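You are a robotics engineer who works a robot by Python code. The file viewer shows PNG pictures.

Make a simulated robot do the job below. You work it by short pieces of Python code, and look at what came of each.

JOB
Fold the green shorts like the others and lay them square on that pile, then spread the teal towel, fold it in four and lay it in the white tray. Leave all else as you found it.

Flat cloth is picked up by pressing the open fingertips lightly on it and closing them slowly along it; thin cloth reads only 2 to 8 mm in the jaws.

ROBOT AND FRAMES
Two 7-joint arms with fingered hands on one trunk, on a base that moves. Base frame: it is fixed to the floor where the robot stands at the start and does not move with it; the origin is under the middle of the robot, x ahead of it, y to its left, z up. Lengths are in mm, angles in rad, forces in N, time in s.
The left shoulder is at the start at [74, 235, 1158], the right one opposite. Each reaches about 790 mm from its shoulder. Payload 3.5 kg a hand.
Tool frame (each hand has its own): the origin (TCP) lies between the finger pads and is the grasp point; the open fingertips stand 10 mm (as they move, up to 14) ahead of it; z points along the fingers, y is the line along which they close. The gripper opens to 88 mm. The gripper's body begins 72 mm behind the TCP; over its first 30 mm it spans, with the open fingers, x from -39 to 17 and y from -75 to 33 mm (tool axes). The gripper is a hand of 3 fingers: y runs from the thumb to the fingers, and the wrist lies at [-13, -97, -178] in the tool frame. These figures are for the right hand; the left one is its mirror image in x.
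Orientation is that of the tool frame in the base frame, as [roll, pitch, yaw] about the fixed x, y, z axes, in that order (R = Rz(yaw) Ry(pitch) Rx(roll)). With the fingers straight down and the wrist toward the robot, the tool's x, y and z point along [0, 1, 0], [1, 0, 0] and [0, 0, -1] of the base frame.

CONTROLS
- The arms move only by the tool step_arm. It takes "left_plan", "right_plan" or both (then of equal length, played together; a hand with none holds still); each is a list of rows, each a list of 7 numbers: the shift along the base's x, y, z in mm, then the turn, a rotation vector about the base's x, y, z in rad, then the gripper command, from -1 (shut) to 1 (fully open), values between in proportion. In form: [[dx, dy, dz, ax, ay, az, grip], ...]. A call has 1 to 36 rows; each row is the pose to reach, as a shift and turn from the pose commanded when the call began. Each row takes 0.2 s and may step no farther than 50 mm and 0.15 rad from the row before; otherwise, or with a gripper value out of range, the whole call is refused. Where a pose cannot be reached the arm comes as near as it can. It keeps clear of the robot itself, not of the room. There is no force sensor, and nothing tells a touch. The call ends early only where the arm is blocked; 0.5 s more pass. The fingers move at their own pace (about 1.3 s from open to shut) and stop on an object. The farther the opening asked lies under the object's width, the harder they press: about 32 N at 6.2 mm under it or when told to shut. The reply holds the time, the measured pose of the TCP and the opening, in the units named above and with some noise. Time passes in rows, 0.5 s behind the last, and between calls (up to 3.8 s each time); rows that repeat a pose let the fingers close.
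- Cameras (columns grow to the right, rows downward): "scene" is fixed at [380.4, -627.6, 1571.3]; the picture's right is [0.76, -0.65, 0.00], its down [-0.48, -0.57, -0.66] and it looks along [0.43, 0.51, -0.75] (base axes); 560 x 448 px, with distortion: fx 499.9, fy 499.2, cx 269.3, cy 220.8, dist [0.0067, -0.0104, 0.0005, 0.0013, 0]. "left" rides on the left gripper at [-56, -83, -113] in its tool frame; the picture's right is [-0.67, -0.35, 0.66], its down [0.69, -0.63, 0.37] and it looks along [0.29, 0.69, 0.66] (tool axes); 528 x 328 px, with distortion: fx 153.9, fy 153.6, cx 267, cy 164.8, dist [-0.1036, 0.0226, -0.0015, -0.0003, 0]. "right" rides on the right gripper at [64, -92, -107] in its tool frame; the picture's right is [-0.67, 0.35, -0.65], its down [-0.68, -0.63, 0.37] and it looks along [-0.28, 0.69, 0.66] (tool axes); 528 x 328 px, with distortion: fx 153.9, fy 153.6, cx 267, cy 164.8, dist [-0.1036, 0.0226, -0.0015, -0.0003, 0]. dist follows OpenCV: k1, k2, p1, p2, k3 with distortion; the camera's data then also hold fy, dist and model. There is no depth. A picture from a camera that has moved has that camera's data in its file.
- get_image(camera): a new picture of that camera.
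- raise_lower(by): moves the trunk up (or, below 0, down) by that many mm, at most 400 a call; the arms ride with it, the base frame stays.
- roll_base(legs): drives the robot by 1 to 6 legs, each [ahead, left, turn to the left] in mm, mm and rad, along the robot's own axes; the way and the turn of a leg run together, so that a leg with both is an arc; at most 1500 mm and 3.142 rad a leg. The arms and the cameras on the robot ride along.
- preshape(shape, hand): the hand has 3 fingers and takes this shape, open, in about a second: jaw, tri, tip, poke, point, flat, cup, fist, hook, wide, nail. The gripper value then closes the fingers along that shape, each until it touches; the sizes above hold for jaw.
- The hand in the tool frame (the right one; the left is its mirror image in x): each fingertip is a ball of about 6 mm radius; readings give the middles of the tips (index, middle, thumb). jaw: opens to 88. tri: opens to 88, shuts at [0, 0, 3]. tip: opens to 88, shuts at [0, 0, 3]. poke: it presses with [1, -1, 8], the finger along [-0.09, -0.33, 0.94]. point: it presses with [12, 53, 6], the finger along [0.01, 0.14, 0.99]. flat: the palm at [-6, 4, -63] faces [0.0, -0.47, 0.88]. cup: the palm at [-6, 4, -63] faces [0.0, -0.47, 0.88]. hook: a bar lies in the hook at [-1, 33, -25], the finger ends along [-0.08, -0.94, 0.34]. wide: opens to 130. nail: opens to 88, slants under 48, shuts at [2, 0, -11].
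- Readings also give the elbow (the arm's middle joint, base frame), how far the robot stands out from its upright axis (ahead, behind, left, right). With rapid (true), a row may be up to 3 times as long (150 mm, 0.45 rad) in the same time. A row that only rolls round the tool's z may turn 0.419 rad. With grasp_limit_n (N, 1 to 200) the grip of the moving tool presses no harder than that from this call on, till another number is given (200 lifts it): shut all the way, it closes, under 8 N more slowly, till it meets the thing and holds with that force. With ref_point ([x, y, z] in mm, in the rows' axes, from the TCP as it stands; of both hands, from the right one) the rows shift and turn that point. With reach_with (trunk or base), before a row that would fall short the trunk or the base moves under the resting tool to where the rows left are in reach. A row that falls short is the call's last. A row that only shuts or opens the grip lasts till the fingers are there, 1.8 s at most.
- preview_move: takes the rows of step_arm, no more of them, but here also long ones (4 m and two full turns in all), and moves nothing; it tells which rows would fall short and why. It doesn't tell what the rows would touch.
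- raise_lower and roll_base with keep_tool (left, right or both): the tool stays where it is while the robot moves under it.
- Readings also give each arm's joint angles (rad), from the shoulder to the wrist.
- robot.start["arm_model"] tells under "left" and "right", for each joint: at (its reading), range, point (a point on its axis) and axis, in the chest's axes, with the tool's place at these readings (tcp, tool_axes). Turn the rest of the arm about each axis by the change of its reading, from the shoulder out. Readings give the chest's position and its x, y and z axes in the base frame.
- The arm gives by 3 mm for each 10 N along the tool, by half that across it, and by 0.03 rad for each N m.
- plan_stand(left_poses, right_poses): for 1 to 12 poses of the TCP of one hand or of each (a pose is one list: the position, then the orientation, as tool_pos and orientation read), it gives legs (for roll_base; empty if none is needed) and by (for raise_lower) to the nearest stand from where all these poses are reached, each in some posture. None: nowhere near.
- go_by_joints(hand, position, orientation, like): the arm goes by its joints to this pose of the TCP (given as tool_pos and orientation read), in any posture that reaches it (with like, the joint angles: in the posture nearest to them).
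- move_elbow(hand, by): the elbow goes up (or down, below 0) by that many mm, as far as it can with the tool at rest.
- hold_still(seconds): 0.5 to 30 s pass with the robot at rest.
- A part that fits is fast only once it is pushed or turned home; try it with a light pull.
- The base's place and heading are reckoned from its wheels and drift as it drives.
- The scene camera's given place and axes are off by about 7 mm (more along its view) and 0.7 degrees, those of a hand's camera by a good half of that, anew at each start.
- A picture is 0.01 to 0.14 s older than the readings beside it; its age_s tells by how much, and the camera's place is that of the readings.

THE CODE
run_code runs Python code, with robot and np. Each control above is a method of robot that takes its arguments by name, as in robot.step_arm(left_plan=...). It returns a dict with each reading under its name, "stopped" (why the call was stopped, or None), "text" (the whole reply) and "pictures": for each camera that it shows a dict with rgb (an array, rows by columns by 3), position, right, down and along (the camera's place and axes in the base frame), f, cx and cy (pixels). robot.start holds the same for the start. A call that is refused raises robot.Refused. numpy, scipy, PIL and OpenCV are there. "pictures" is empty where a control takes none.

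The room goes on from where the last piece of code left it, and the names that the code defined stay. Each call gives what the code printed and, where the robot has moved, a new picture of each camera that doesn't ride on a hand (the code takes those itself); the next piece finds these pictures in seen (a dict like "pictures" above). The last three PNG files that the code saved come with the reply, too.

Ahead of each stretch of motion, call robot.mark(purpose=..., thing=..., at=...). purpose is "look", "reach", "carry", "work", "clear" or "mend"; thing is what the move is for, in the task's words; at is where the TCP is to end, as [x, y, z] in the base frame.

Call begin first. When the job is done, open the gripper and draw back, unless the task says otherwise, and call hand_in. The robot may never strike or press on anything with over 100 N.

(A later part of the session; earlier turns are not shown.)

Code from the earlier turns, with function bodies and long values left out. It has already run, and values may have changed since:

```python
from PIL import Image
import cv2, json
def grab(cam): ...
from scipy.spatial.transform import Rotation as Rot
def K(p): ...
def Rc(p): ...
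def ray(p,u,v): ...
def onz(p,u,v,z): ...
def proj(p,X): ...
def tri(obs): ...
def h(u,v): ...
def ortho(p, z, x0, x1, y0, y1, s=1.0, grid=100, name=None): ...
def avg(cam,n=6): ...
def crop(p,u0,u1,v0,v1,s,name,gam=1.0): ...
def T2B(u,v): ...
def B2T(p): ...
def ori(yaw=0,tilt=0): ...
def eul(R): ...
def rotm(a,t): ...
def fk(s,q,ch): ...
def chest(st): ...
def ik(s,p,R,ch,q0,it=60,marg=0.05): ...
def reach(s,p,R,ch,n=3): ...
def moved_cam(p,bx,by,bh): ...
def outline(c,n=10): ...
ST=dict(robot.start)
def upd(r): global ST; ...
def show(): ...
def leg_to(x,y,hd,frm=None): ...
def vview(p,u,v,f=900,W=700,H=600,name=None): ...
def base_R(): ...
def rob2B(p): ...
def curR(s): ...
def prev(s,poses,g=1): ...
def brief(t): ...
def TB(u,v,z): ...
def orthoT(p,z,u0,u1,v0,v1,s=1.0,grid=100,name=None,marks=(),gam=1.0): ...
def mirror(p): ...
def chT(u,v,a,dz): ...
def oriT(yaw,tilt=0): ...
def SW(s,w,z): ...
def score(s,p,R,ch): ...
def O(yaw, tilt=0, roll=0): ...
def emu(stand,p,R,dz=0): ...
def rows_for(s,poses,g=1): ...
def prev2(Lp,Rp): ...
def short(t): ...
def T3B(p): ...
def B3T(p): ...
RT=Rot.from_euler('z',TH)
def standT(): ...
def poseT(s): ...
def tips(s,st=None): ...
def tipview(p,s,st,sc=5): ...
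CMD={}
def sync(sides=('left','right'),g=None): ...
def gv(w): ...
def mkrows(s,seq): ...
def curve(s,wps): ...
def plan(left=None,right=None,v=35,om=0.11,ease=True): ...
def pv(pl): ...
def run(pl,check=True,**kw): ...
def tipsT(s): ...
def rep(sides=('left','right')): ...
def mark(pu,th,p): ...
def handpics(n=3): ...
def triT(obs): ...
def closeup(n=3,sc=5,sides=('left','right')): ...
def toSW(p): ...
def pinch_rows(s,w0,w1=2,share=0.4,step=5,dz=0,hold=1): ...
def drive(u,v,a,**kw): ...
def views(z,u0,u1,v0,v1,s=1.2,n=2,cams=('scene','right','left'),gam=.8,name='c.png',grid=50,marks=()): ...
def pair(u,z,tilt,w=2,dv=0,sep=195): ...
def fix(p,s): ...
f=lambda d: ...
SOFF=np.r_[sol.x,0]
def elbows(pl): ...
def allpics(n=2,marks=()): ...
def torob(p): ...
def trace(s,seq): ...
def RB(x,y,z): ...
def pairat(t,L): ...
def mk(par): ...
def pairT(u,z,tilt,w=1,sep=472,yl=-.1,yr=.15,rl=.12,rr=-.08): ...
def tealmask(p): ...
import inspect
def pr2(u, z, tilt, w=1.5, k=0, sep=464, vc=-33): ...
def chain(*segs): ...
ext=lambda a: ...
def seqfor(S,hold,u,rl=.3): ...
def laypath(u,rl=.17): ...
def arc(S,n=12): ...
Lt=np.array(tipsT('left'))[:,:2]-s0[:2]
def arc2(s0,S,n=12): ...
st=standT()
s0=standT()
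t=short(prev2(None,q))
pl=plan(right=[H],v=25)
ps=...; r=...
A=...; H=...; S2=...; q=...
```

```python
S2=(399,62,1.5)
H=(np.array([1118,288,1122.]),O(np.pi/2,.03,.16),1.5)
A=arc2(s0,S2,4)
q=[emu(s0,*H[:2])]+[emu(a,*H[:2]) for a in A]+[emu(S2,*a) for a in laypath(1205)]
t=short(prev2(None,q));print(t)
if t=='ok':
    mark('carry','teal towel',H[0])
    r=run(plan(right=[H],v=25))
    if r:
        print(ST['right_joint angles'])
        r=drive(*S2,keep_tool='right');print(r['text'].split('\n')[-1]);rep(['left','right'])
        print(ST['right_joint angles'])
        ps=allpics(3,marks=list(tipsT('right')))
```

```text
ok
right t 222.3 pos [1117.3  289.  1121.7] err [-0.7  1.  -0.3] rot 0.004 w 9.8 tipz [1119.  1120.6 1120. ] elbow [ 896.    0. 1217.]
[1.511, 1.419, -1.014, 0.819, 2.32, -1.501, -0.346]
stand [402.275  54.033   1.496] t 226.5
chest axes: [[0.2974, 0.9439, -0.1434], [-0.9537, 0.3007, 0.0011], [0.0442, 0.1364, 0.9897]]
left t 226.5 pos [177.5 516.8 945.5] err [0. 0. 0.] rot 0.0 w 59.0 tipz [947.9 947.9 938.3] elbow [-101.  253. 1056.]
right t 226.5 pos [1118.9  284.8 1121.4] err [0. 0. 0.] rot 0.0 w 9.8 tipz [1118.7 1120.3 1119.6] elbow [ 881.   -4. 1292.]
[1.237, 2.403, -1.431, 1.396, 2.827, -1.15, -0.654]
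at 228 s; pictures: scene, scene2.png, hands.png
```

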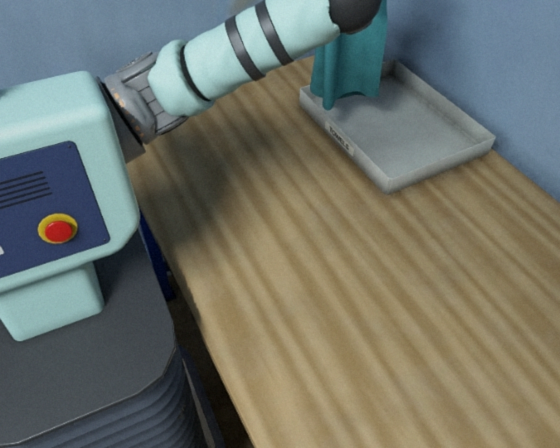

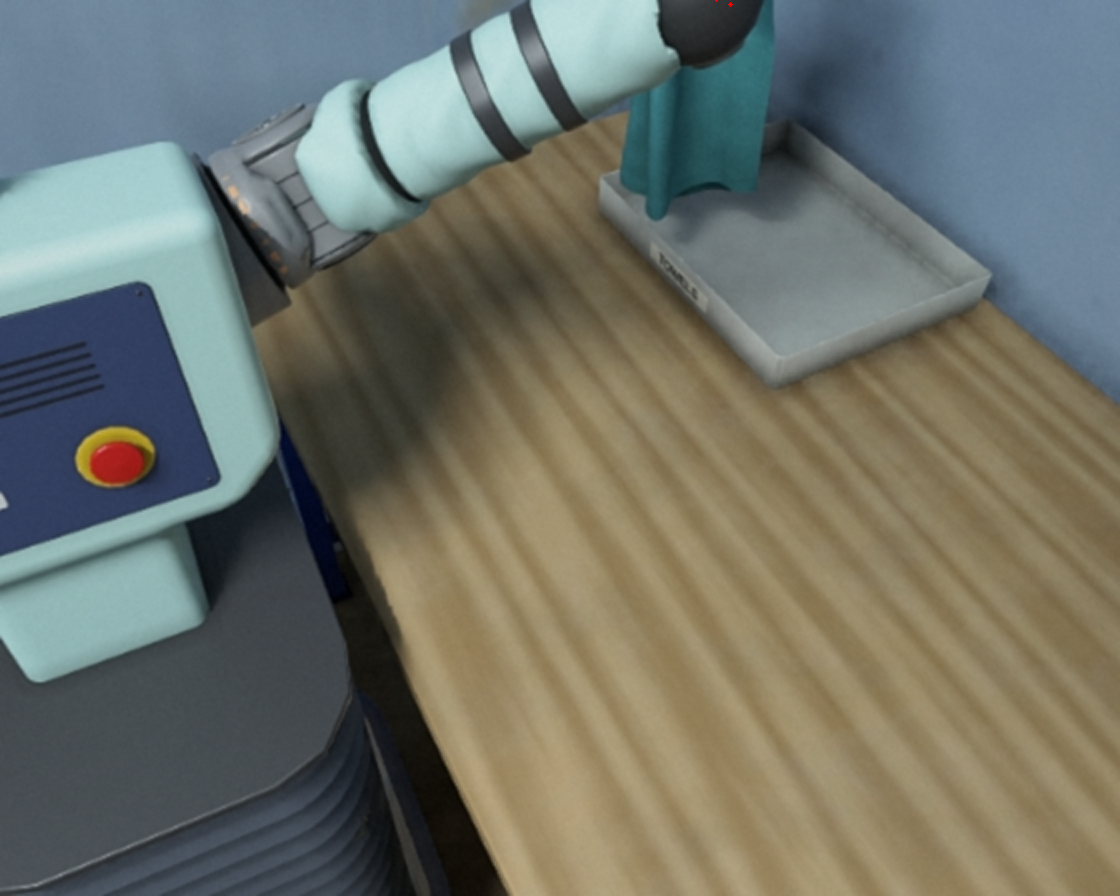

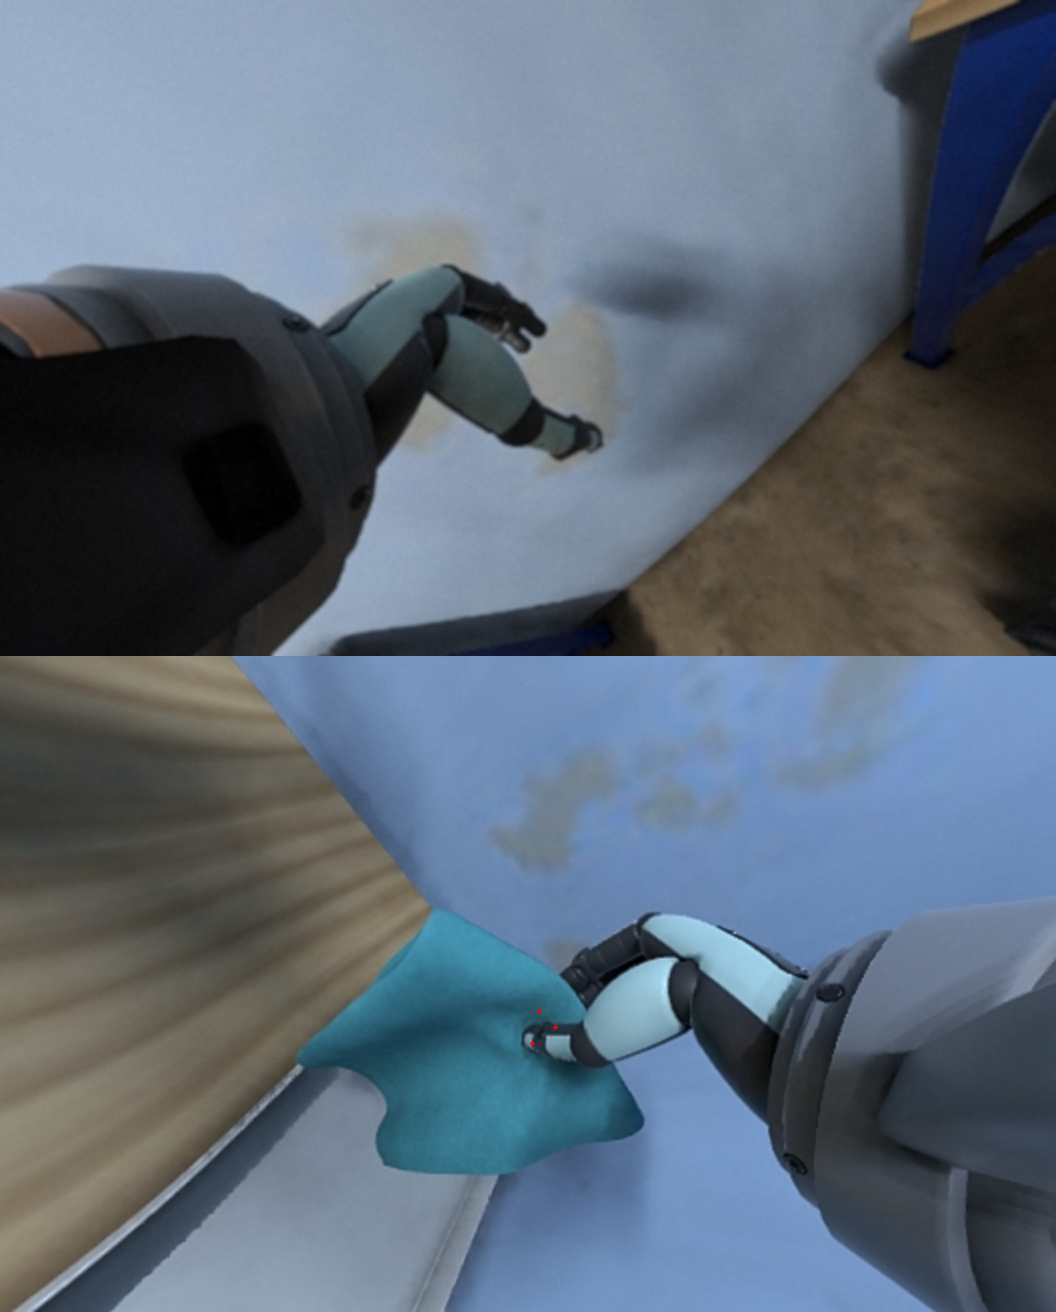

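```python
ps={c:fix(avg(c,4),c) for c in('scene','right')}
Image.fromarray(np.hstack([orthoT(ps[c],847,1020,1420,0,470,1.3,50,gam=.8) for c in('scene','right')])).save('tray2.png')
st=standT()
pl_=[np.r_[st[:2]+Rot.from_euler('z',st[2]).apply([x,y,0])[:2],880] for x,y in[(139,-151),(92,-162),(-24,-166),(-124,-167),(-178,-155)]]
orthoT(ps['scene'],880,300,700,-300,300,1.6,50,name='body4.png',gam=.6,marks=pl_)
print(triT([(ps['scene'],*h(656,218)),(ps['right'],*h(299,404))]))
print(triT([(ps['scene'],*h(755,191)),(ps['right'],*h(515,517))]))
CMD['right'][2]=1.5
for u in(1200,1210,1220):
    pl=plan(right=[(p_,R_,1.5) for p_,R_ in laypath(u,.18)],v=25)
    tr=trace('right',pl['right'])
    print(u,short(pv(pl)),'q4min',tr[:,3].min().round(2),'elbow z min',tr[:,9].min().round(),tr[-3].round(2))
```

```text
(array([1064. ,  267.3,  888.2]), [10.4, 10.4])
(array([1237.2,  273.1,  929.6]), [64.8, 64.8])
1200 row 19: joint 2, 3, 5 at its end; 22.0 mm and 0.017 rad q4min 0.03 elbow z min 1079.0 [   2.97    2.49   -2.57    0.03    2.72   -1.68   -1.51  922.77   65.33 1099.81    4.03]
1210 ok q4min 0.43 elbow z min 1051.0 [  -0.64    1.17    0.67    0.69    2.79   -1.34   -1.36  911.9   -37.8  1080.62    0.01]
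1220 row 6: stretched; 8.0 mm and 0.0 rad q4min 0.03 elbow z min 1056.0 [  -0.17    1.33    0.49    0.03    2.81   -1.72   -1.43  938.34   59.03 1080.77    6.28]
at 228 s; pictures: scene, tray2.png, body4.png
```

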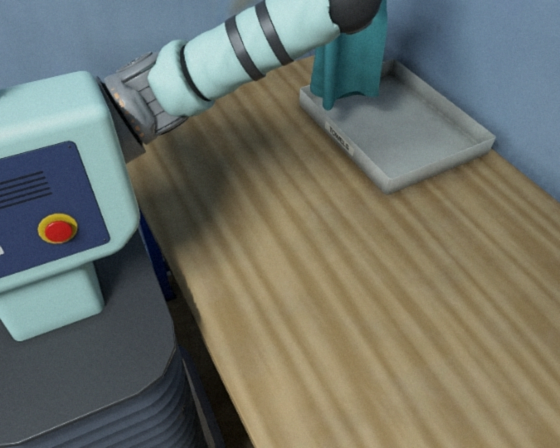

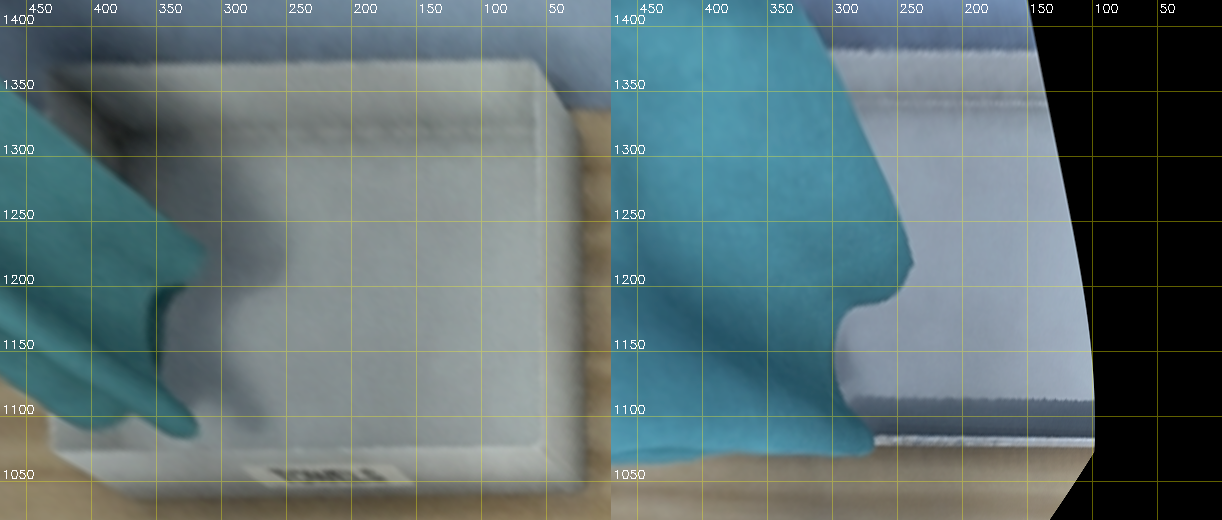

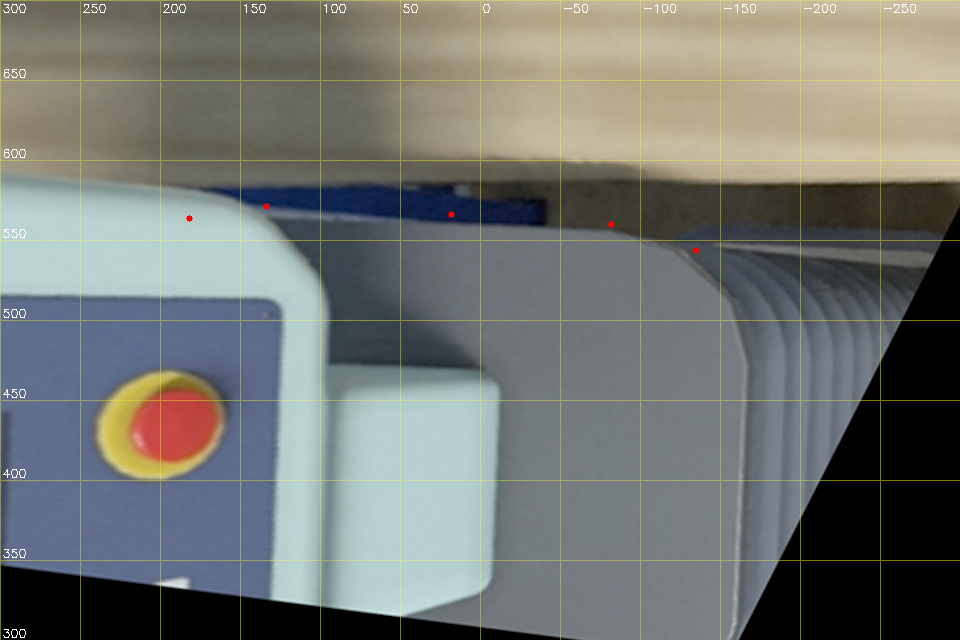

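```python
for a,b in[(240,10),(300,88),(370,175),(430,250)]:print('table end (right cam)',B3T(onz(ps['right'],*h(a,b),801)).round())
for a,b in[(215,232),(400,181),(600,118)]:print('table end (scene)',B3T(onz(ps['scene'],*h(a,b),801)).round())
def laypath(u,rl=.2,dv=0):
    return [(np.array([u+du,v+dv,z],float),O(np.pi/2,t,rl),1.5) for du,v,z,t in[(-20,352,1108,.05),(0,372,1064,.08),(0,335,1040,.12),(0,295,1005,.17),(0,245,950,.24),(0,190,888,.3),(0,135,838,.35)]]
def relpath(u,rl,dv=0):
    return [(np.array([u,v+dv,z],float),O(np.pi/2,t,rl),w) for v,z,t,w in[(133,838,.35,14),(128,838,.32,28),(118,842,.25,34),(118,870,.2,38),(110,930,.15,50)]]
for rl in(.16,.22,.28):
  for u in(1195,1205,1215):
    pl=chain(dict(right=laypath(u,rl),v=22),dict(right=relpath(u,rl),v=18))
    tr=trace('right',pl['right'])
    print(rl,u,len(tr),short(pv(pl))[:80],'q4min',tr[:,3].min().round(2),'q5max',tr[:,4].max().round(2),'dqmax',np.abs(np.diff(tr[:,:7],axis=0)).max().round(2))
```

```text
table end (right cam) [638. 604. 801.]
table end (right cam) [742. 597. 801.]
table end (right cam) [893. 596. 801.]
table end (right cam) [1044.  594.  801.]
table end (scene) [615. 603. 801.]
table end (scene) [865. 601. 801.]
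table end (scene) [1180.  616.  801.]
0.16 1195 32 row 20: joint 2, 3, 5 at its end; 22.0 mm and 0.017 rad q4min 0.03 q5max 2.86 dqmax 0.89
0.16 1205 32 row 7: joint 5 at its end; 18.0 mm and 0.017 rad q4min 0.03 q5max 2.86 dqmax 0.71
0.16 1215 33 row 6: joint 5 at its end; 4.0 mm and 0.0 rad q4min 0.03 q5max 2.86 dqmax 0.71
0.22 1195 32 row 19: joint 2, 5 at its end; 16.0 mm and 0.017 rad q4min 0.03 q5max 2.86 dqmax 0.43
0.22 1205 32 row 20: joint 2, 3, 5 at its end; 22.0 mm and 0.017 rad q4min 0.03 q5max 2.86 dqmax 0.67
0.22 1215 33 row 7: joint 5 at its end; 5.0 mm and 0.0 rad q4min 0.03 q5max 2.86 dqmax 0.77
0.28 1195 32 row 19: joint 2, 5 at its end; 23.0 mm and 0.017 rad q4min 0.03 q5max 2.86 dqmax 0.69
0.28 1205 32 row 19: joint 2, 3, 5 at its end; 12.0 mm and 0.017 rad q4min 0.03 q5max 2.86 dqmax 0.45
0.28 1215 33 row 21: joint 2, 3, 5 at its end; 22.0 mm and 0.017 rad q4min 0.03 q5max 2.86 dqmax 0.79
at 228 s; pictures: scene
```

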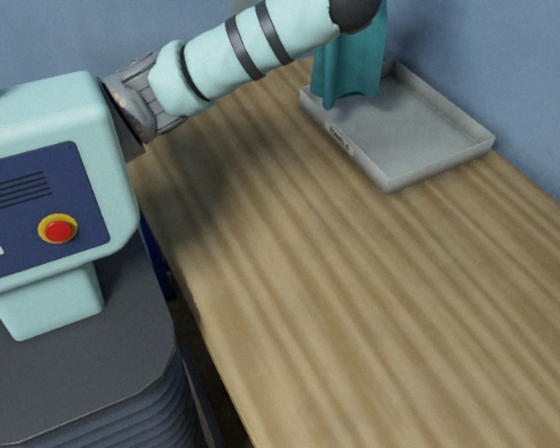

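```python
ch=chest(ST);q=np.array(ST['right_joint angles']);p0,R0_,_,_=fk('right',q,ch)
def tr_from(q,seq):
    out=[]
    for p,R,w in seq:
        q,e,ps_=ik('right',T3B(p),(RT*R).as_matrix(),ch,q,30,0.0);out.append(np.r_[q,B3T(ps_[3]),e])
    return np.array(out)
pl=chain(dict(right=laypath(1205,.2),v=22),dict(right=relpath(1205,.2),v=18))
prev=None
for k in range(46):
    pp,RR,ps_,ax=fk('right',q,ch);J=np.r_[np.cross(ax,pp-ps_).T/300,ax.T]
    n=np.linalg.svd(J)[2][-1]
    if prev is None:
        if fk('right',q+.01*n,ch)[2][3][2]>ps_[3][2]:n=-n
    elif n@prev<0:n=-n
    prev=n
    if k%5==0:
        tr=tr_from(q,pl['right'])
        print(q.round(2),B3T(ps_[3]).round(),'| path q4min %.2f q5max %.2f dq %.2f elbz %d err %.1f'%(tr[:,3].min(),tr[:,4].max(),np.abs(np.diff(tr[:,:7],axis=0)).max(),tr[:,9].min(),tr[:,-1].max()),tr[-6,:7].round(2))
    q,_,_=ik('right',p0,R0_,ch,q+.08*n,30,0.0)
```

```text
[ 1.24  2.4  -1.43  1.4   2.83 -1.15 -0.65] [ 882.   -6. 1292.] | path q4min 0.03 q5max 2.86 dq 0.92 elbz 1078 err 27.5 [ 2.96  2.5  -2.57  0.04  2.71 -1.65 -1.55]
[ 1.52  2.39 -1.52  1.4   2.63 -1.26 -0.5 ] [ 892.  -14. 1262.] | path q4min 0.03 q5max 2.86 dq 0.73 elbz 1078 err 27.5 [ 2.96  2.5  -2.57  0.04  2.71 -1.65 -1.55]
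[ 1.82  2.39 -1.61  1.4   2.47 -1.39 -0.37] [ 902.  -16. 1230.] | path q4min 0.03 q5max 2.86 dq 0.48 elbz 1078 err 27.5 [ 2.96  2.5  -2.57  0.04  2.71 -1.65 -1.55]
[ 2.12  2.4  -1.71  1.4   2.34 -1.56 -0.25] [ 911.  -10. 1197.] | path q4min 0.03 q5max 2.86 dq 0.26 elbz 1078 err 27.5 [ 2.96  2.5  -2.57  0.04  2.71 -1.65 -1.55]
[ 2.42  2.43 -1.79  1.39  2.22 -1.75 -0.14] [ 918.    4. 1164.] | path q4min 0.03 q5max 2.86 dq 0.26 elbz 1078 err 27.5 [ 2.96  2.5  -2.57  0.04  2.71 -1.65 -1.55]
[ 2.72  2.46 -1.85  1.39  2.13 -1.96 -0.04] [ 922.   27. 1133.] | path q4min 0.03 q5max 2.86 dq 0.26 elbz 1078 err 27.5 [ 2.96  2.5  -2.57  0.04  2.71 -1.65 -1.55]
[ 3.01  2.51 -1.89  1.38  2.06 -2.2   0.07] [ 924.   58. 1108.] | path q4min 0.03 q5max 2.86 dq 0.26 elbz 1078 err 27.5 [ 2.96  2.5  -2.57  0.04  2.71 -1.65 -1.55]
[ 2.97  2.5  -1.88  1.38  2.07 -2.17  0.06] [ 924.   53. 1111.] | path q4min 0.03 q5max 2.86 dq 0.26 elbz 1078 err 27.5 [ 2.96  2.5  -2.57  0.04  2.71 -1.65 -1.55]
[ 3.02  2.51 -1.89  1.38  2.05 -2.22  0.08] [ 924.   59. 1107.] | path q4min 0.03 q5max 2.86 dq 0.26 elbz 1078 err 27.5 [ 2.96  2.5  -2.57  0.04  2.71 -1.65 -1.55]
[ 3.08  2.52 -1.89  1.38  2.04 -2.27  0.1 ] [ 924.   67. 1102.] | path q4min 0.03 q5max 2.86 dq 0.26 elbz 1078 err 27.5 [ 2.96  2.5  -2.57  0.04  2.71 -1.65 -1.55]
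at 228 s; pictures: none, as the robot has not moved
```

```python
def selfmotion(q,n_=41,every=5,seq=None):
    p0,R0_,_,_=fk('right',q,ch);prev=None
    for k in range(n_):
        pp,RR,ps_,ax=fk('right',q,ch);J=np.r_[np.cross(ax,pp-ps_).T/300,ax.T]
        n=np.linalg.svd(J)[2][-1]
        if prev is None:
            if fk('right',q+.01*n,ch)[2][3][2]>ps_[3][2]:n=-n
        elif n@prev<0:n=-n
        prev=n
        if k%every==0:
            tr=tr_from(q,seq)
            print('  ',q.round(2),B3T(ps_[3]).round(),'| q4min %.2f q5max %.2f dq %.2f elbz %d err %.1f'%(tr[:,3].min(),tr[:,4].max(),np.abs(np.diff(tr[:,:7],axis=0)).max(),tr[:,9].min(),tr[:,-1].max()),tr[-6,:7].round(2))
        q,_,_=ik('right',p0,R0_,ch,q+.08*n,30,0.0)
for P1 in[(1195,385,1120),(1190,410,1122)]:
    W1=(np.array(P1,float),O(np.pi/2,.03,.17),1.5)
    p1=plan(right=[W1],v=20);t1=trace('right',p1['right']);print(P1,short(pv(p1)))
    rest=chain(dict(right=[W1]),dict(right=laypath(1200,.18)[1:],v=22),dict(right=relpath(1200,.18),v=18))['right'][len(plan(right=[W1])['right']):]
    selfmotion(t1[-1,:7],seq=rest)
```

```text
(1195, 385, 1120) ok
   [ 1.3   1.82 -1.2   0.58  2.69 -1.49 -0.62] [ 931.  148. 1233.] | q4min 0.03 q5max 2.86 dq 1.25 elbz 1078 err 28.5 [ 2.97  2.5  -2.57  0.03  2.71 -1.67 -1.53]
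   [ 1.07  1.8  -0.88  0.57  2.6  -1.53 -0.58] [ 933.  148. 1226.] | q4min 0.60 q5max 2.86 dq 0.67 elbz 1042 err 0.5 [-0.64  1.1   0.76  0.78  2.67 -1.33 -1.32]
   [ 0.89  1.77 -0.56  0.55  2.48 -1.58 -0.54] [ 935.  149. 1217.] | q4min 0.58 q5max 2.86 dq 0.67 elbz 1042 err 0.5 [-0.64  1.1   0.76  0.78  2.67 -1.33 -1.32]
   [ 0.78  1.71 -0.24  0.54  2.3  -1.66 -0.49] [ 936.  153. 1206.] | q4min 0.57 q5max 2.67 dq 0.42 elbz 1036 err 0.5 [-0.61  1.07  0.83  0.78  2.58 -1.37 -1.28]
   [ 0.76  1.64  0.06  0.54  2.07 -1.76 -0.44] [ 937.  160. 1194.] | q4min 0.57 q5max 2.28 dq 0.24 elbz 1010 err 0.5 [-0.43  0.98  1.14  0.79  2.22 -1.58 -1.12]
   [ 0.81  1.56  0.32  0.54  1.82 -1.88 -0.4 ] [ 937.  172. 1182.] | q4min 0.57 q5max 2.05 dq 0.18 elbz 991 err 0.6 [-0.27  0.93  1.39  0.79  1.96 -1.78 -1.03]
   [ 0.9   1.47  0.57  0.55  1.55 -2.   -0.38] [ 934.  187. 1174.] | q4min 0.59 q5max 1.85 dq 0.14 elbz 979 err 0.6 [-0.11  0.92  1.63  0.79  1.73 -1.97 -0.98]
   [ 1.02  1.4   0.79  0.56  1.27 -2.1  -0.4 ] [ 929.  205. 1171.] | q4min 0.60 q5max 1.65 dq 0.11 elbz 981 err 0.6 [ 0.04  0.95  1.86  0.79  1.5  -2.14 -0.98]
   [ 1.15  1.34  1.    0.57  0.97 -2.16 -0.46] [ 923.  223. 1175.] | q4min 0.60 q5max 1.35 dq 0.09 elbz 993 err 0.3 [ 0.18  1.    2.08  0.79  1.25 -2.26 -1.01]
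(1190, 410, 1122) ok
   [ 1.35  1.74 -1.13  0.51  2.58 -1.53 -0.58] [ 929.  171. 1228.] | q4min 0.55 q5max 2.86 dq 0.96 elbz 1042 err 0.5 [-0.64  1.1   0.76  0.78  2.67 -1.33 -1.32]
   [ 1.17  1.71 -0.8   0.5   2.44 -1.58 -0.53] [ 931.  172. 1220.] | q4min 0.54 q5max 2.86 dq 0.78 elbz 1042 err 0.5 [-0.64  1.1   0.76  0.78  2.67 -1.33 -1.32]
   [ 1.05  1.67 -0.48  0.49  2.26 -1.65 -0.49] [ 932.  175. 1211.] | q4min 0.52 q5max 2.86 dq 0.55 elbz 1042 err 0.6 [-0.64  1.1   0.76  0.78  2.67 -1.33 -1.32]
   [ 0.99  1.61 -0.17  0.48  2.05 -1.73 -0.45] [ 932.  181. 1201.] | q4min 0.51 q5max 2.42 dq 0.30 elbz 1021 err 0.5 [-0.51  1.01  1.01  0.79  2.36 -1.48 -1.18]
   [ 0.99  1.54  0.12  0.48  1.8  -1.83 -0.42] [ 931.  190. 1192.] | q4min 0.52 q5max 2.13 dq 0.23 elbz 997 err 0.6 [-0.33  0.94  1.3   0.79  2.05 -1.7  -1.06]
   [ 1.03  1.47  0.4   0.49  1.54 -1.93 -0.41] [ 929.  202. 1186.] | q4min 0.52 q5max 1.91 dq 0.18 elbz 982 err 0.6 [-0.16  0.92  1.56  0.79  1.8  -1.92 -1.  ]
   [ 1.11  1.4   0.65  0.49  1.26 -2.01 -0.43] [ 925.  215. 1183.] | q4min 0.53 q5max 1.70 dq 0.14 elbz 979 err 0.6 [ 0.01  0.94  1.81  0.79  1.55 -2.11 -0.98]
   [ 1.21  1.34  0.88  0.5   0.97 -2.07 -0.47] [ 919.  229. 1184.] | q4min 0.54 q5max 1.41 dq 0.11 elbz 990 err 0.3 [ 0.16  0.99  2.05  0.79  1.29 -2.25 -1.01]
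   [ 1.32  1.3   1.09  0.51  0.66 -2.08 -0.55] [ 913.  242. 1191.] | q4min 0.55 q5max 1.05 dq 0.09 elbz 1006 err 0.4 [ 0.28  1.06  2.27  0.78  1.01 -2.32 -1.09]
at 228 s; pictures: scene
```

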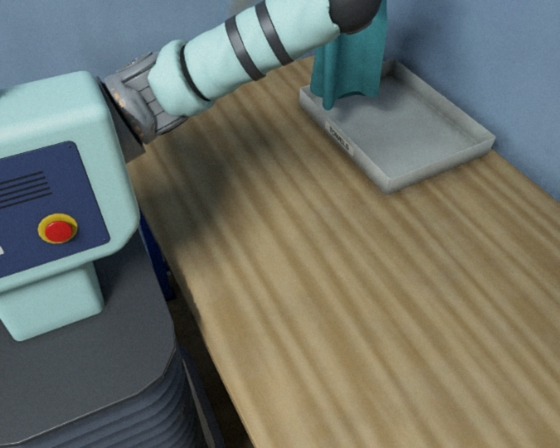

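```python
W1=(np.array([1198,383,1120.]),O(np.pi/2,.03,.17),1.5)
mark('carry','teal towel',W1[0])
r=run(plan(right=[W1],v=20))
print(ST['right_joint angles'])
if r:
    r=upd(robot.move_elbow(hand='right',by=-50));print(r['text'].split('\n')[-1],r['stopped'])
    rep(['right']);print(ST['right_joint angles'])
    ps=allpics(3,marks=list(tipsT('right')))
    for u in(1200,1210):
        pl=chain(dict(right=laypath(u,.18,-6)[1:],v=22),dict(right=relpath(u,.18,-6),v=18))
        tr=trace('right',pl['right'])
        print(u,len(tr),short(pv(pl))[:80],'q4min',tr[:,3].min().round(2),'q5max',tr[:,4].max().round(2),'dqmax',np.abs(np.diff(tr[:,:7],axis=0)).max().round(2),tr[:,9].min().round())
```

```text
right t 230.0 pos [1198.4  382.3 1120.1] err [ 0.4 -0.7  0.1] rot 0.003 w 9.8 tipz [1117.4 1119.1 1118.3] elbow [ 931.  147. 1234.]
[1.3, 1.827, -1.201, 0.562, 2.702, -1.51, -0.625]
chest axes: [[0.2979, 0.9437, -0.1439], [-0.9536, 0.3012, 0.0012], [0.0445, 0.1368, 0.9896]] None
right t 232.2 pos [1198.8  382.9 1119.8] err [ 0.8 -0.1 -0.2] rot 0.005 w 9.8 tipz [1117.1 1118.8 1118. ] elbow [ 937.  169. 1186.]
[0.791, 1.578, 0.304, 0.531, 1.857, -1.871, -0.414]
1200 28 ok q4min 0.56 q5max 2.07 dqmax 0.22 994.0
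1210 28 ok q4min 0.48 q5max 2.09 dqmax 0.2 1008.0
at 233 s; pictures: scene, scene2.png, hands.png
```

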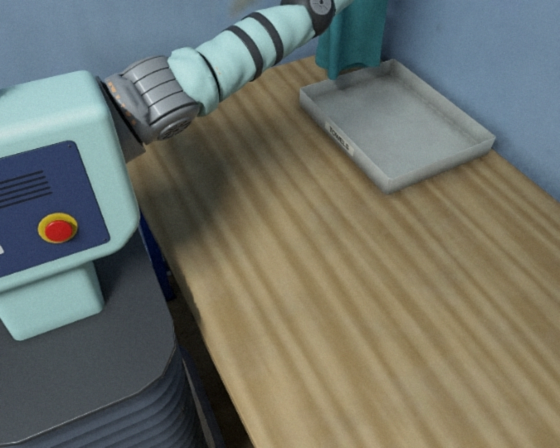

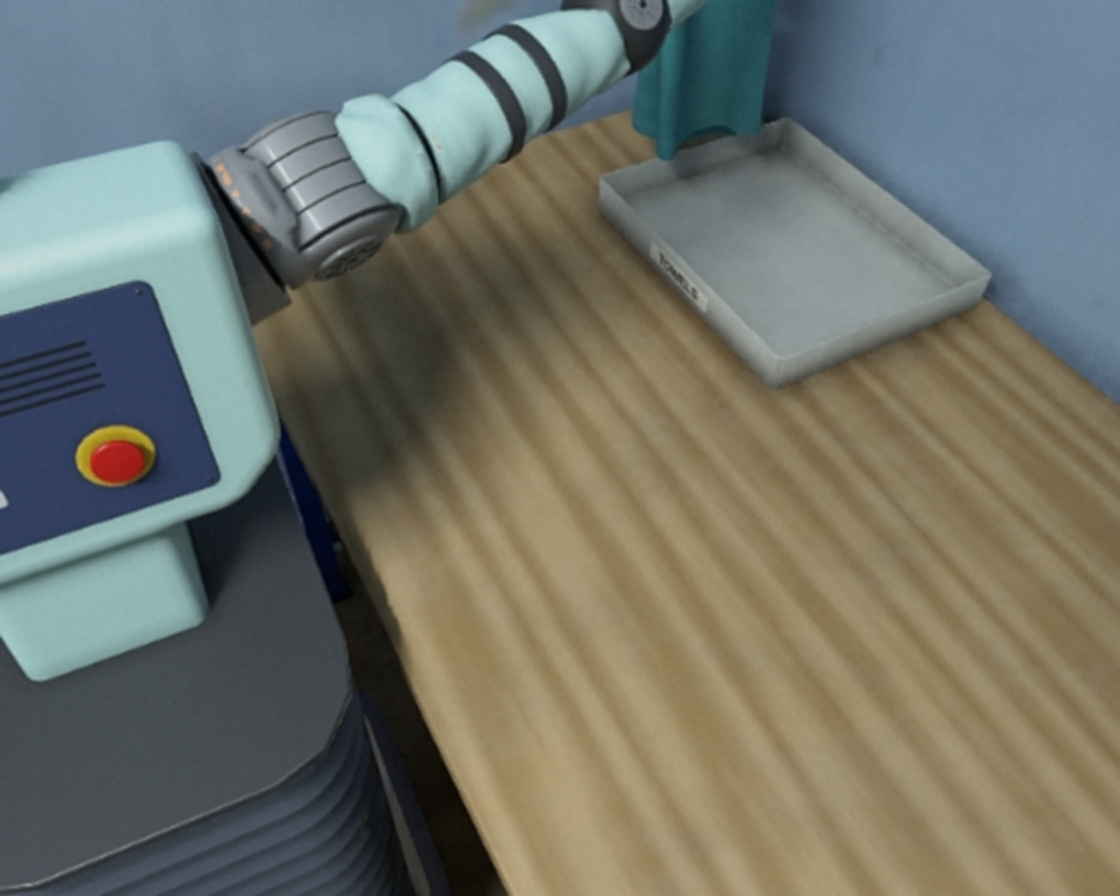

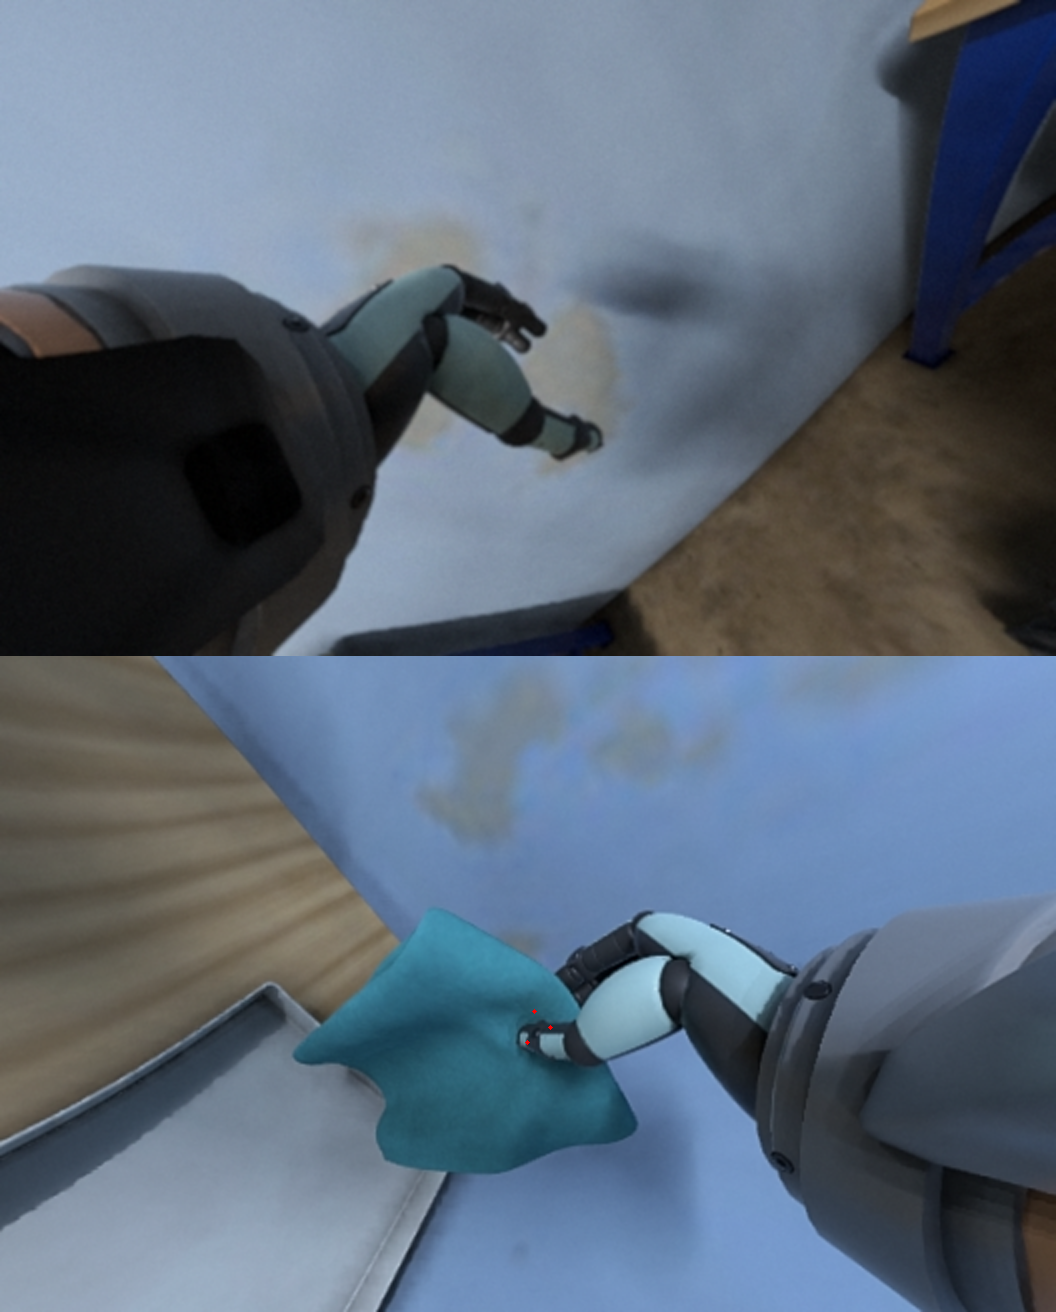

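```python
ps={c:fix(avg(c,4),c) for c in('scene','right')}
cr=B3T(onz(ps['right'],*h(271,327),847));cs=B3T(onz(ps['scene'],*h(599,177),847));print(cr.round(1),cs.round(1))
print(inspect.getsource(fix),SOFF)
Image.fromarray(np.hstack([orthoT(ps[c],847,1020,1420,50,520,1.3,50,gam=.8) for c in('scene','right')])).save('tray3.png')
sc=dict(ps['scene']);sc['position']=np.array(sc['position'])+(T3B(cr)-T3B(cs))
print(triT([(sc,*h(666,159)),(ps['right'],*h(294,399))]))
print(triT([(sc,*h(758,133)),(ps['right'],*h(480,515))]),triT([(sc,*h(730,130)),(ps['right'],*h(385,503))]))
for a,b in[(634,128),(758,133),(705,130)]:print([B3T(onz(sc,*h(a,b),z)).round() for z in(870,885)])
```

```text
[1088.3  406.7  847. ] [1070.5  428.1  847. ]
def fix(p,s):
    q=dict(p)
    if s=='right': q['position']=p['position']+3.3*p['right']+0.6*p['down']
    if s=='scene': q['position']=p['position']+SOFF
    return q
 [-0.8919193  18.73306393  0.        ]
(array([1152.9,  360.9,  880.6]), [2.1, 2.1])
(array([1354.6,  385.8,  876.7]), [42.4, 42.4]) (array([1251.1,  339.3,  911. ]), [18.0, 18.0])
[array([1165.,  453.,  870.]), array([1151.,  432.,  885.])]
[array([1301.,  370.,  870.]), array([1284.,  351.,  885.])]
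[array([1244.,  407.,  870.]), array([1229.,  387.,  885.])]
at 233 s; pictures: tray3.png
```

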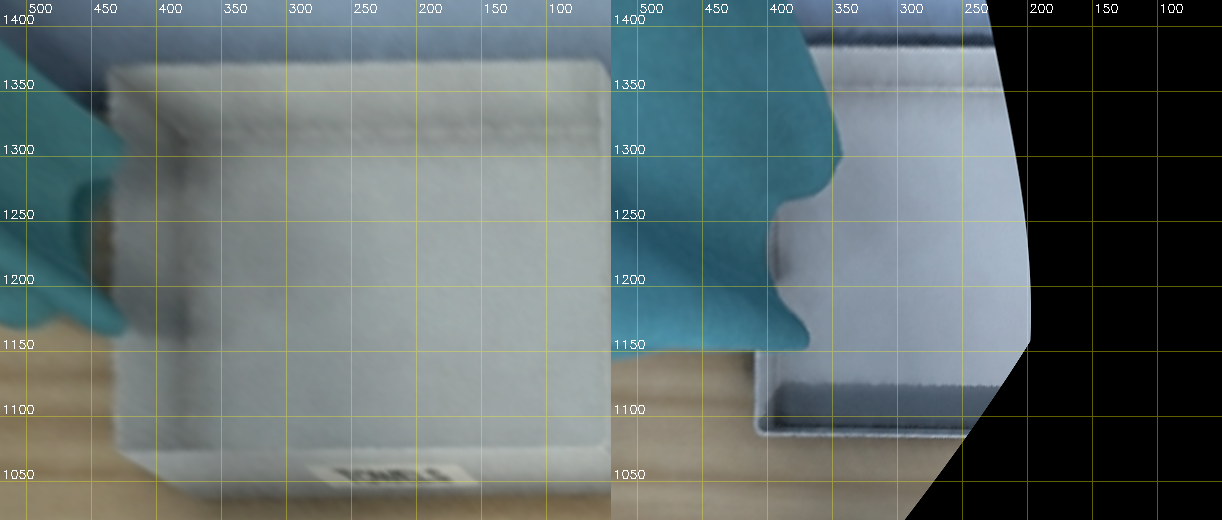

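```python
SOFF=SOFF+(T3B(np.array([13.,-21,0]))-T3B(np.zeros(3)))
U=1214;rl=.18
lay=[(np.array([U+du,v,z],float),O(np.pi/2,t,rl),1.5) for du,v,z,t in[(-6,354,1104,.05),(-2,346,1064,.08),(0,312,1041,.12),(0,272,1007,.17),(0,222,952,.24),(0,167,890,.3),(0,112,839,.35)]]
pl=plan(right=lay,v=22)
full=chain(dict(right=lay,v=22),dict(right=relpath(U,rl,-23),v=18))
tr=trace('right',full['right']);t=short(pv(full));print(t,'q4min',tr[:,3].min().round(2),len(pl['right']))
if t=='ok':
    mark('carry','teal towel',lay[-1][0])
    r=run(pl)
    ps=allpics(3,marks=list(tipsT('right')))
    Image.fromarray(np.hstack([orthoT(ps[c],810,1040,1420,0,450,1.4,50,gam=.8) for c in('scene','right')])).save('tray4.png')
```

```text
ok q4min 0.2 20
right t 237.7 pos [1213.3  111.3  839.7] err [-0.7 -0.7  0.7] rot 0.004 w 9.8 tipz [840.5 842.3 835.4] elbow [ 922.   20. 1048.]
at 238 s; pictures: scene, scene2.png, hands.png, tray4.png
```

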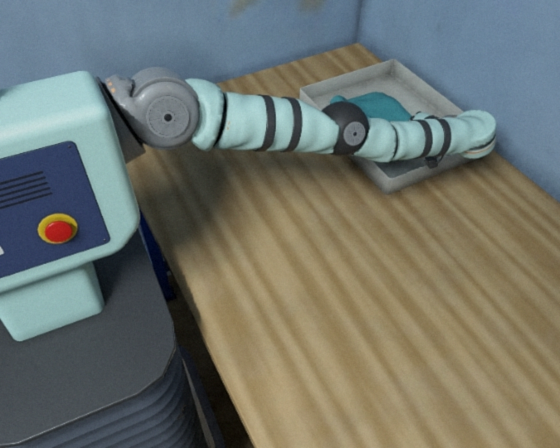

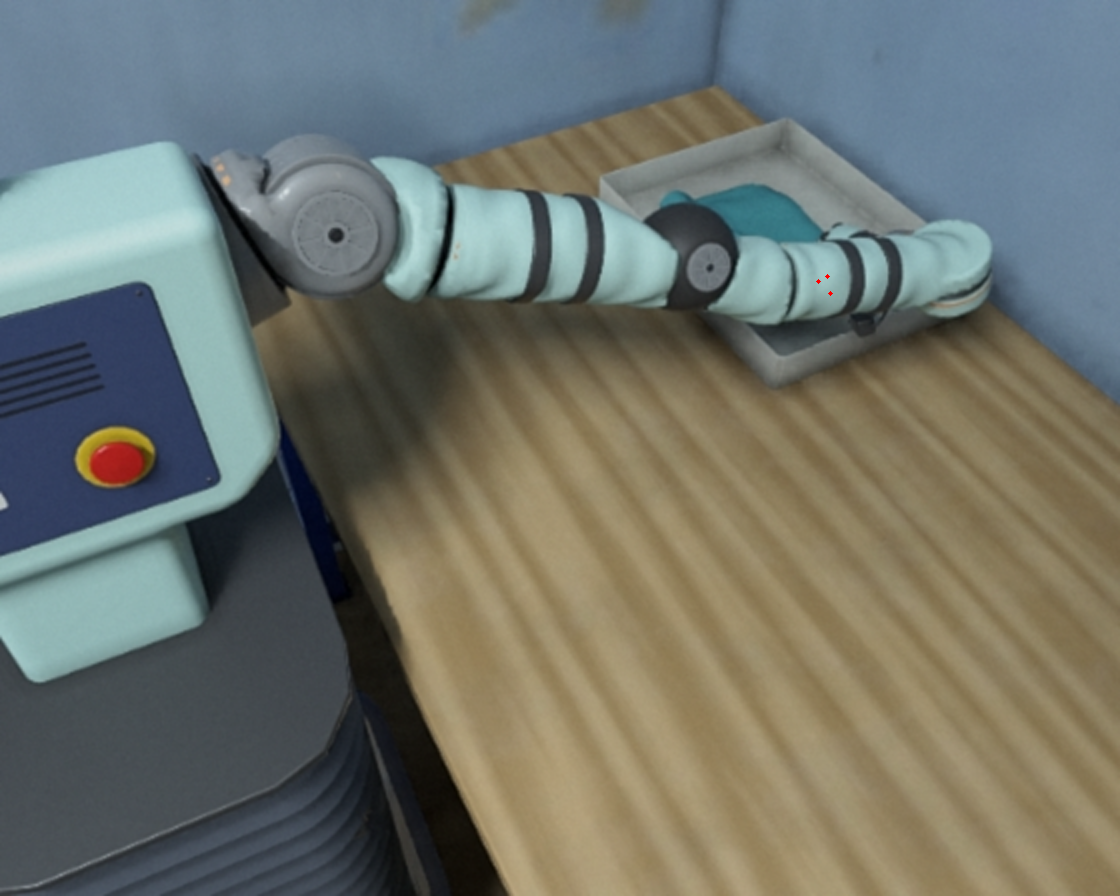

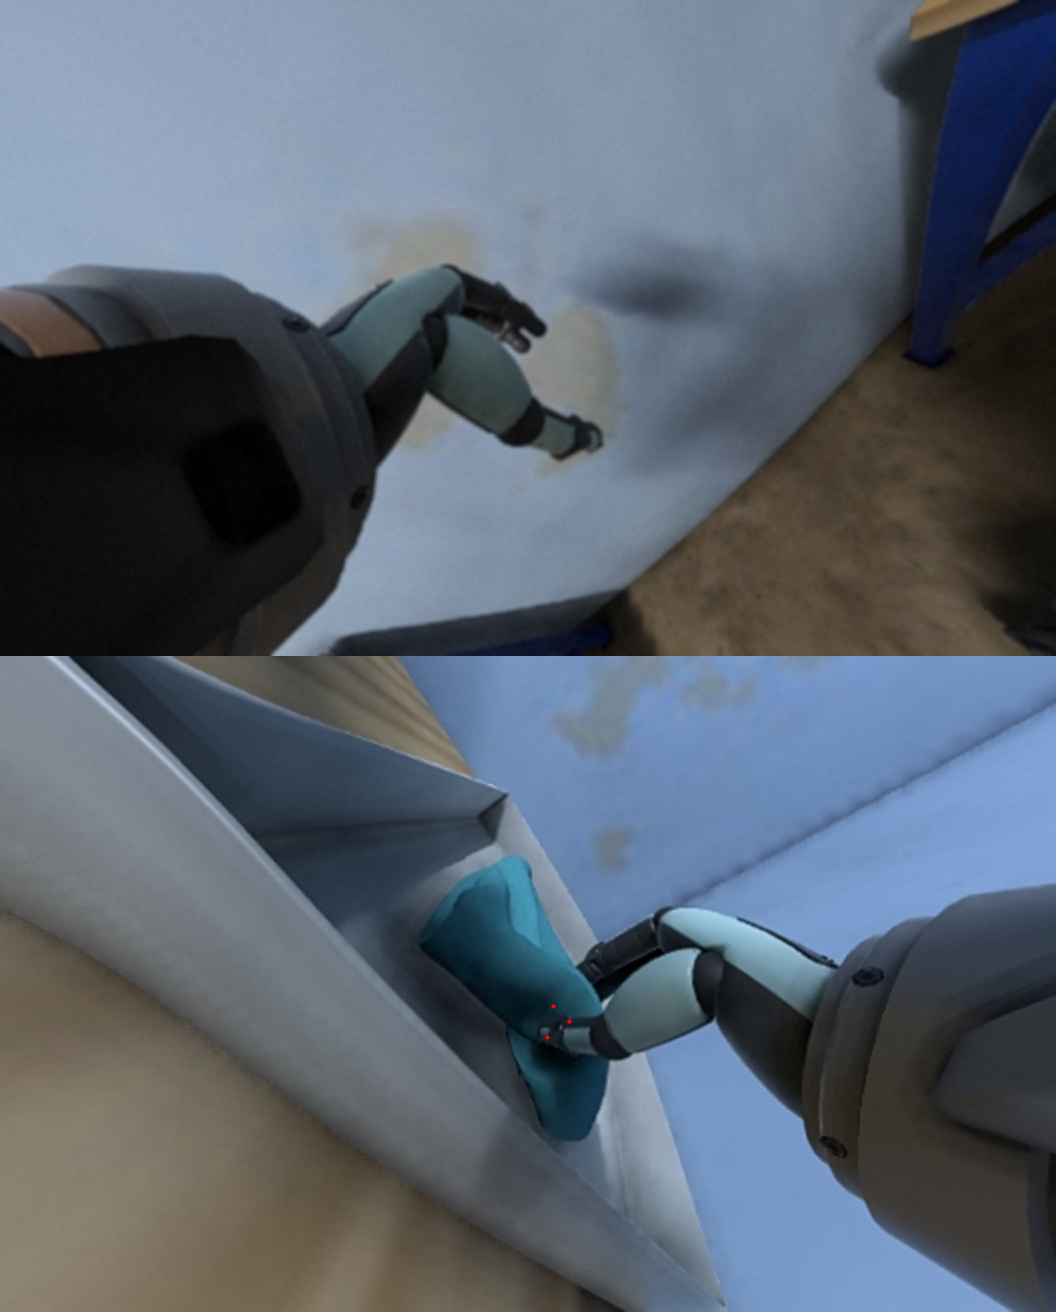

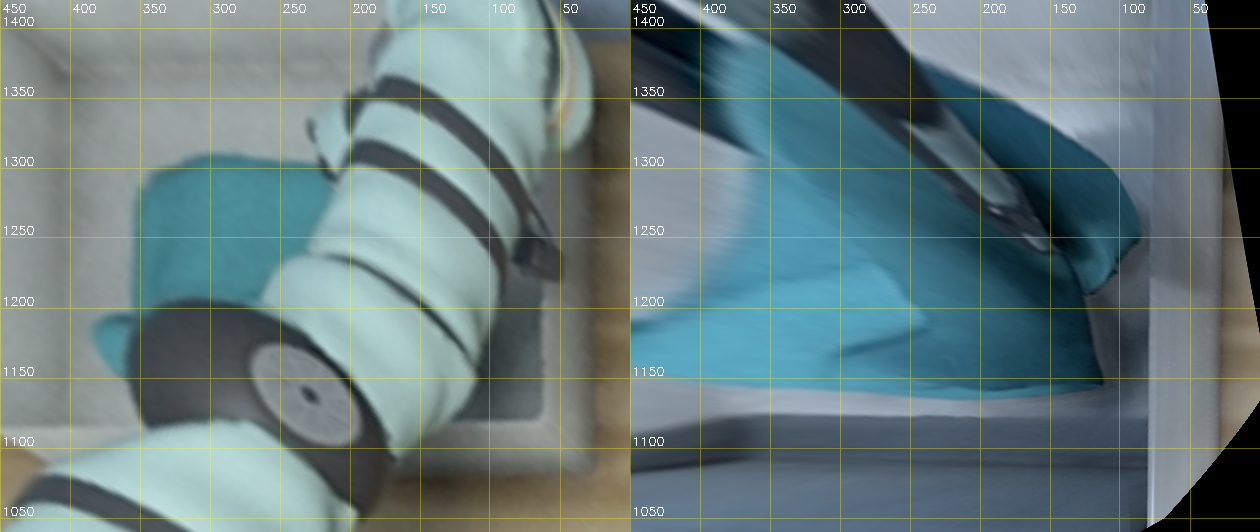

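```python
ps={c:fix(avg(c,6),c) for c in('scene','right')}
a=vview(ps['right'],255,165,f=650,W=1100,H=700)
Image.fromarray((255*(a/255.)**.65).astype(np.uint8)).save('lay2.png')
a=cv2.resize(ps['scene']['rgb'][70:140,310:430],None,fx=8,fy=8,interpolation=cv2.INTER_CUBIC)
Image.fromarray(a).save('lay3.png')
```

```text
at 238 s; pictures: lay2.png, lay3.png
```

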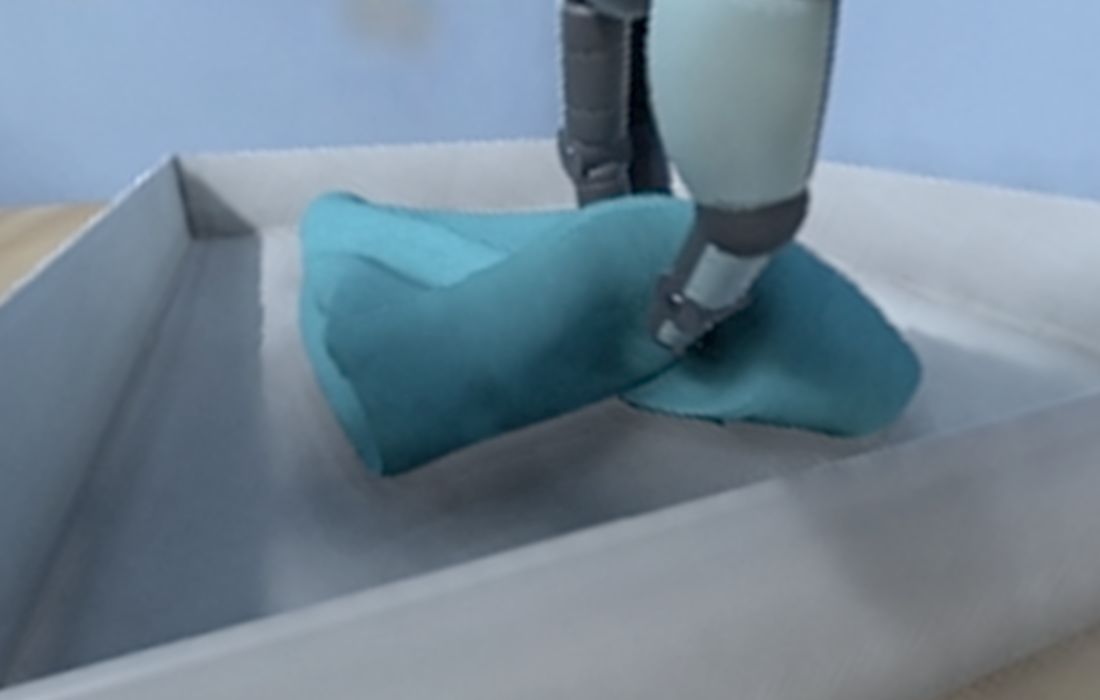

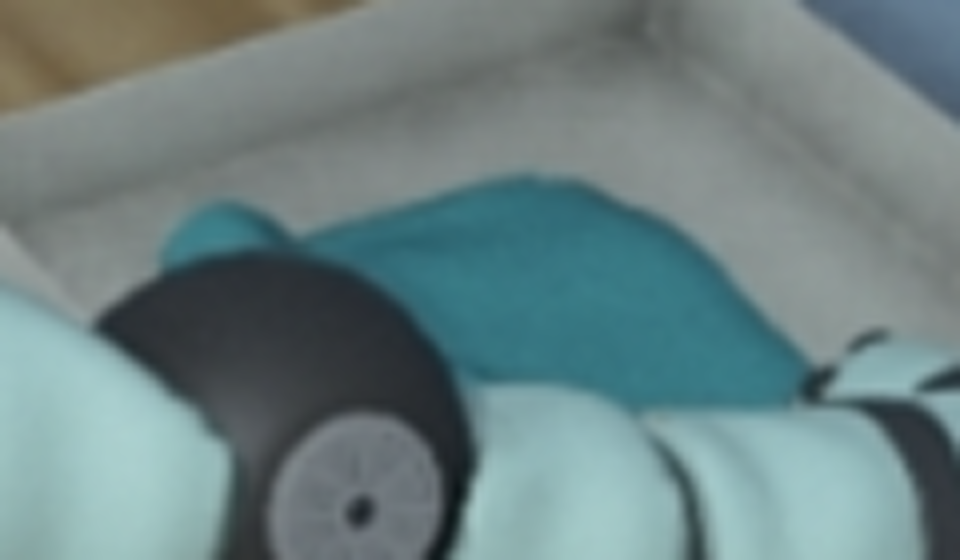

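```python
before=ps
dr=[(np.array([1212,88,843.]),O(np.pi/2,.28,.18),1.5)]
rel=[(np.array([1211,v,z],float),O(np.pi/2,t,.18),w) for v,z,t,w in[(87,843,.28,14),(85,845,.26,26),(78,851,.2,30),(78,875,.15,34),(90,930,.1,45)]]
full=chain(dict(right=dr,v=9),dict(right=rel,v=14))
t=short(pv(full));print(t,trace('right',full['right'])[:,3].round(2))
if t=='ok':
    mark('carry','teal towel',dr[-1][0])
    r=run(plan(right=dr,v=9))
    ps={c:fix(avg(c,6),c) for c in('scene','right')}
    a=vview(ps['right'],255,165,f=650,W=1100,H=700)
    Image.fromarray((255*(a/255.)**.65).astype(np.uint8)).save('lay4.png')
    Image.fromarray(np.vstack([cv2.resize(p_['scene']['rgb'][70:130,310:430],None,fx=8,fy=8,interpolation=cv2.INTER_CUBIC) for p_ in(before,ps)])).save('lay5.png')
```

```text
ok [0.2  0.2  0.16 0.12 0.08 0.03 0.03 0.03 0.03 0.03 0.03 0.03 0.03 0.03]
right t 239.6 pos [1211.7   87.7  844.3] err [-0.3 -0.3  1.3] rot 0.004 w 9.8 tipz [844.3 845.6 840.5] elbow [ 914.    2. 1039.]
at 240 s; pictures: scene, lay4.png, lay5.png
```

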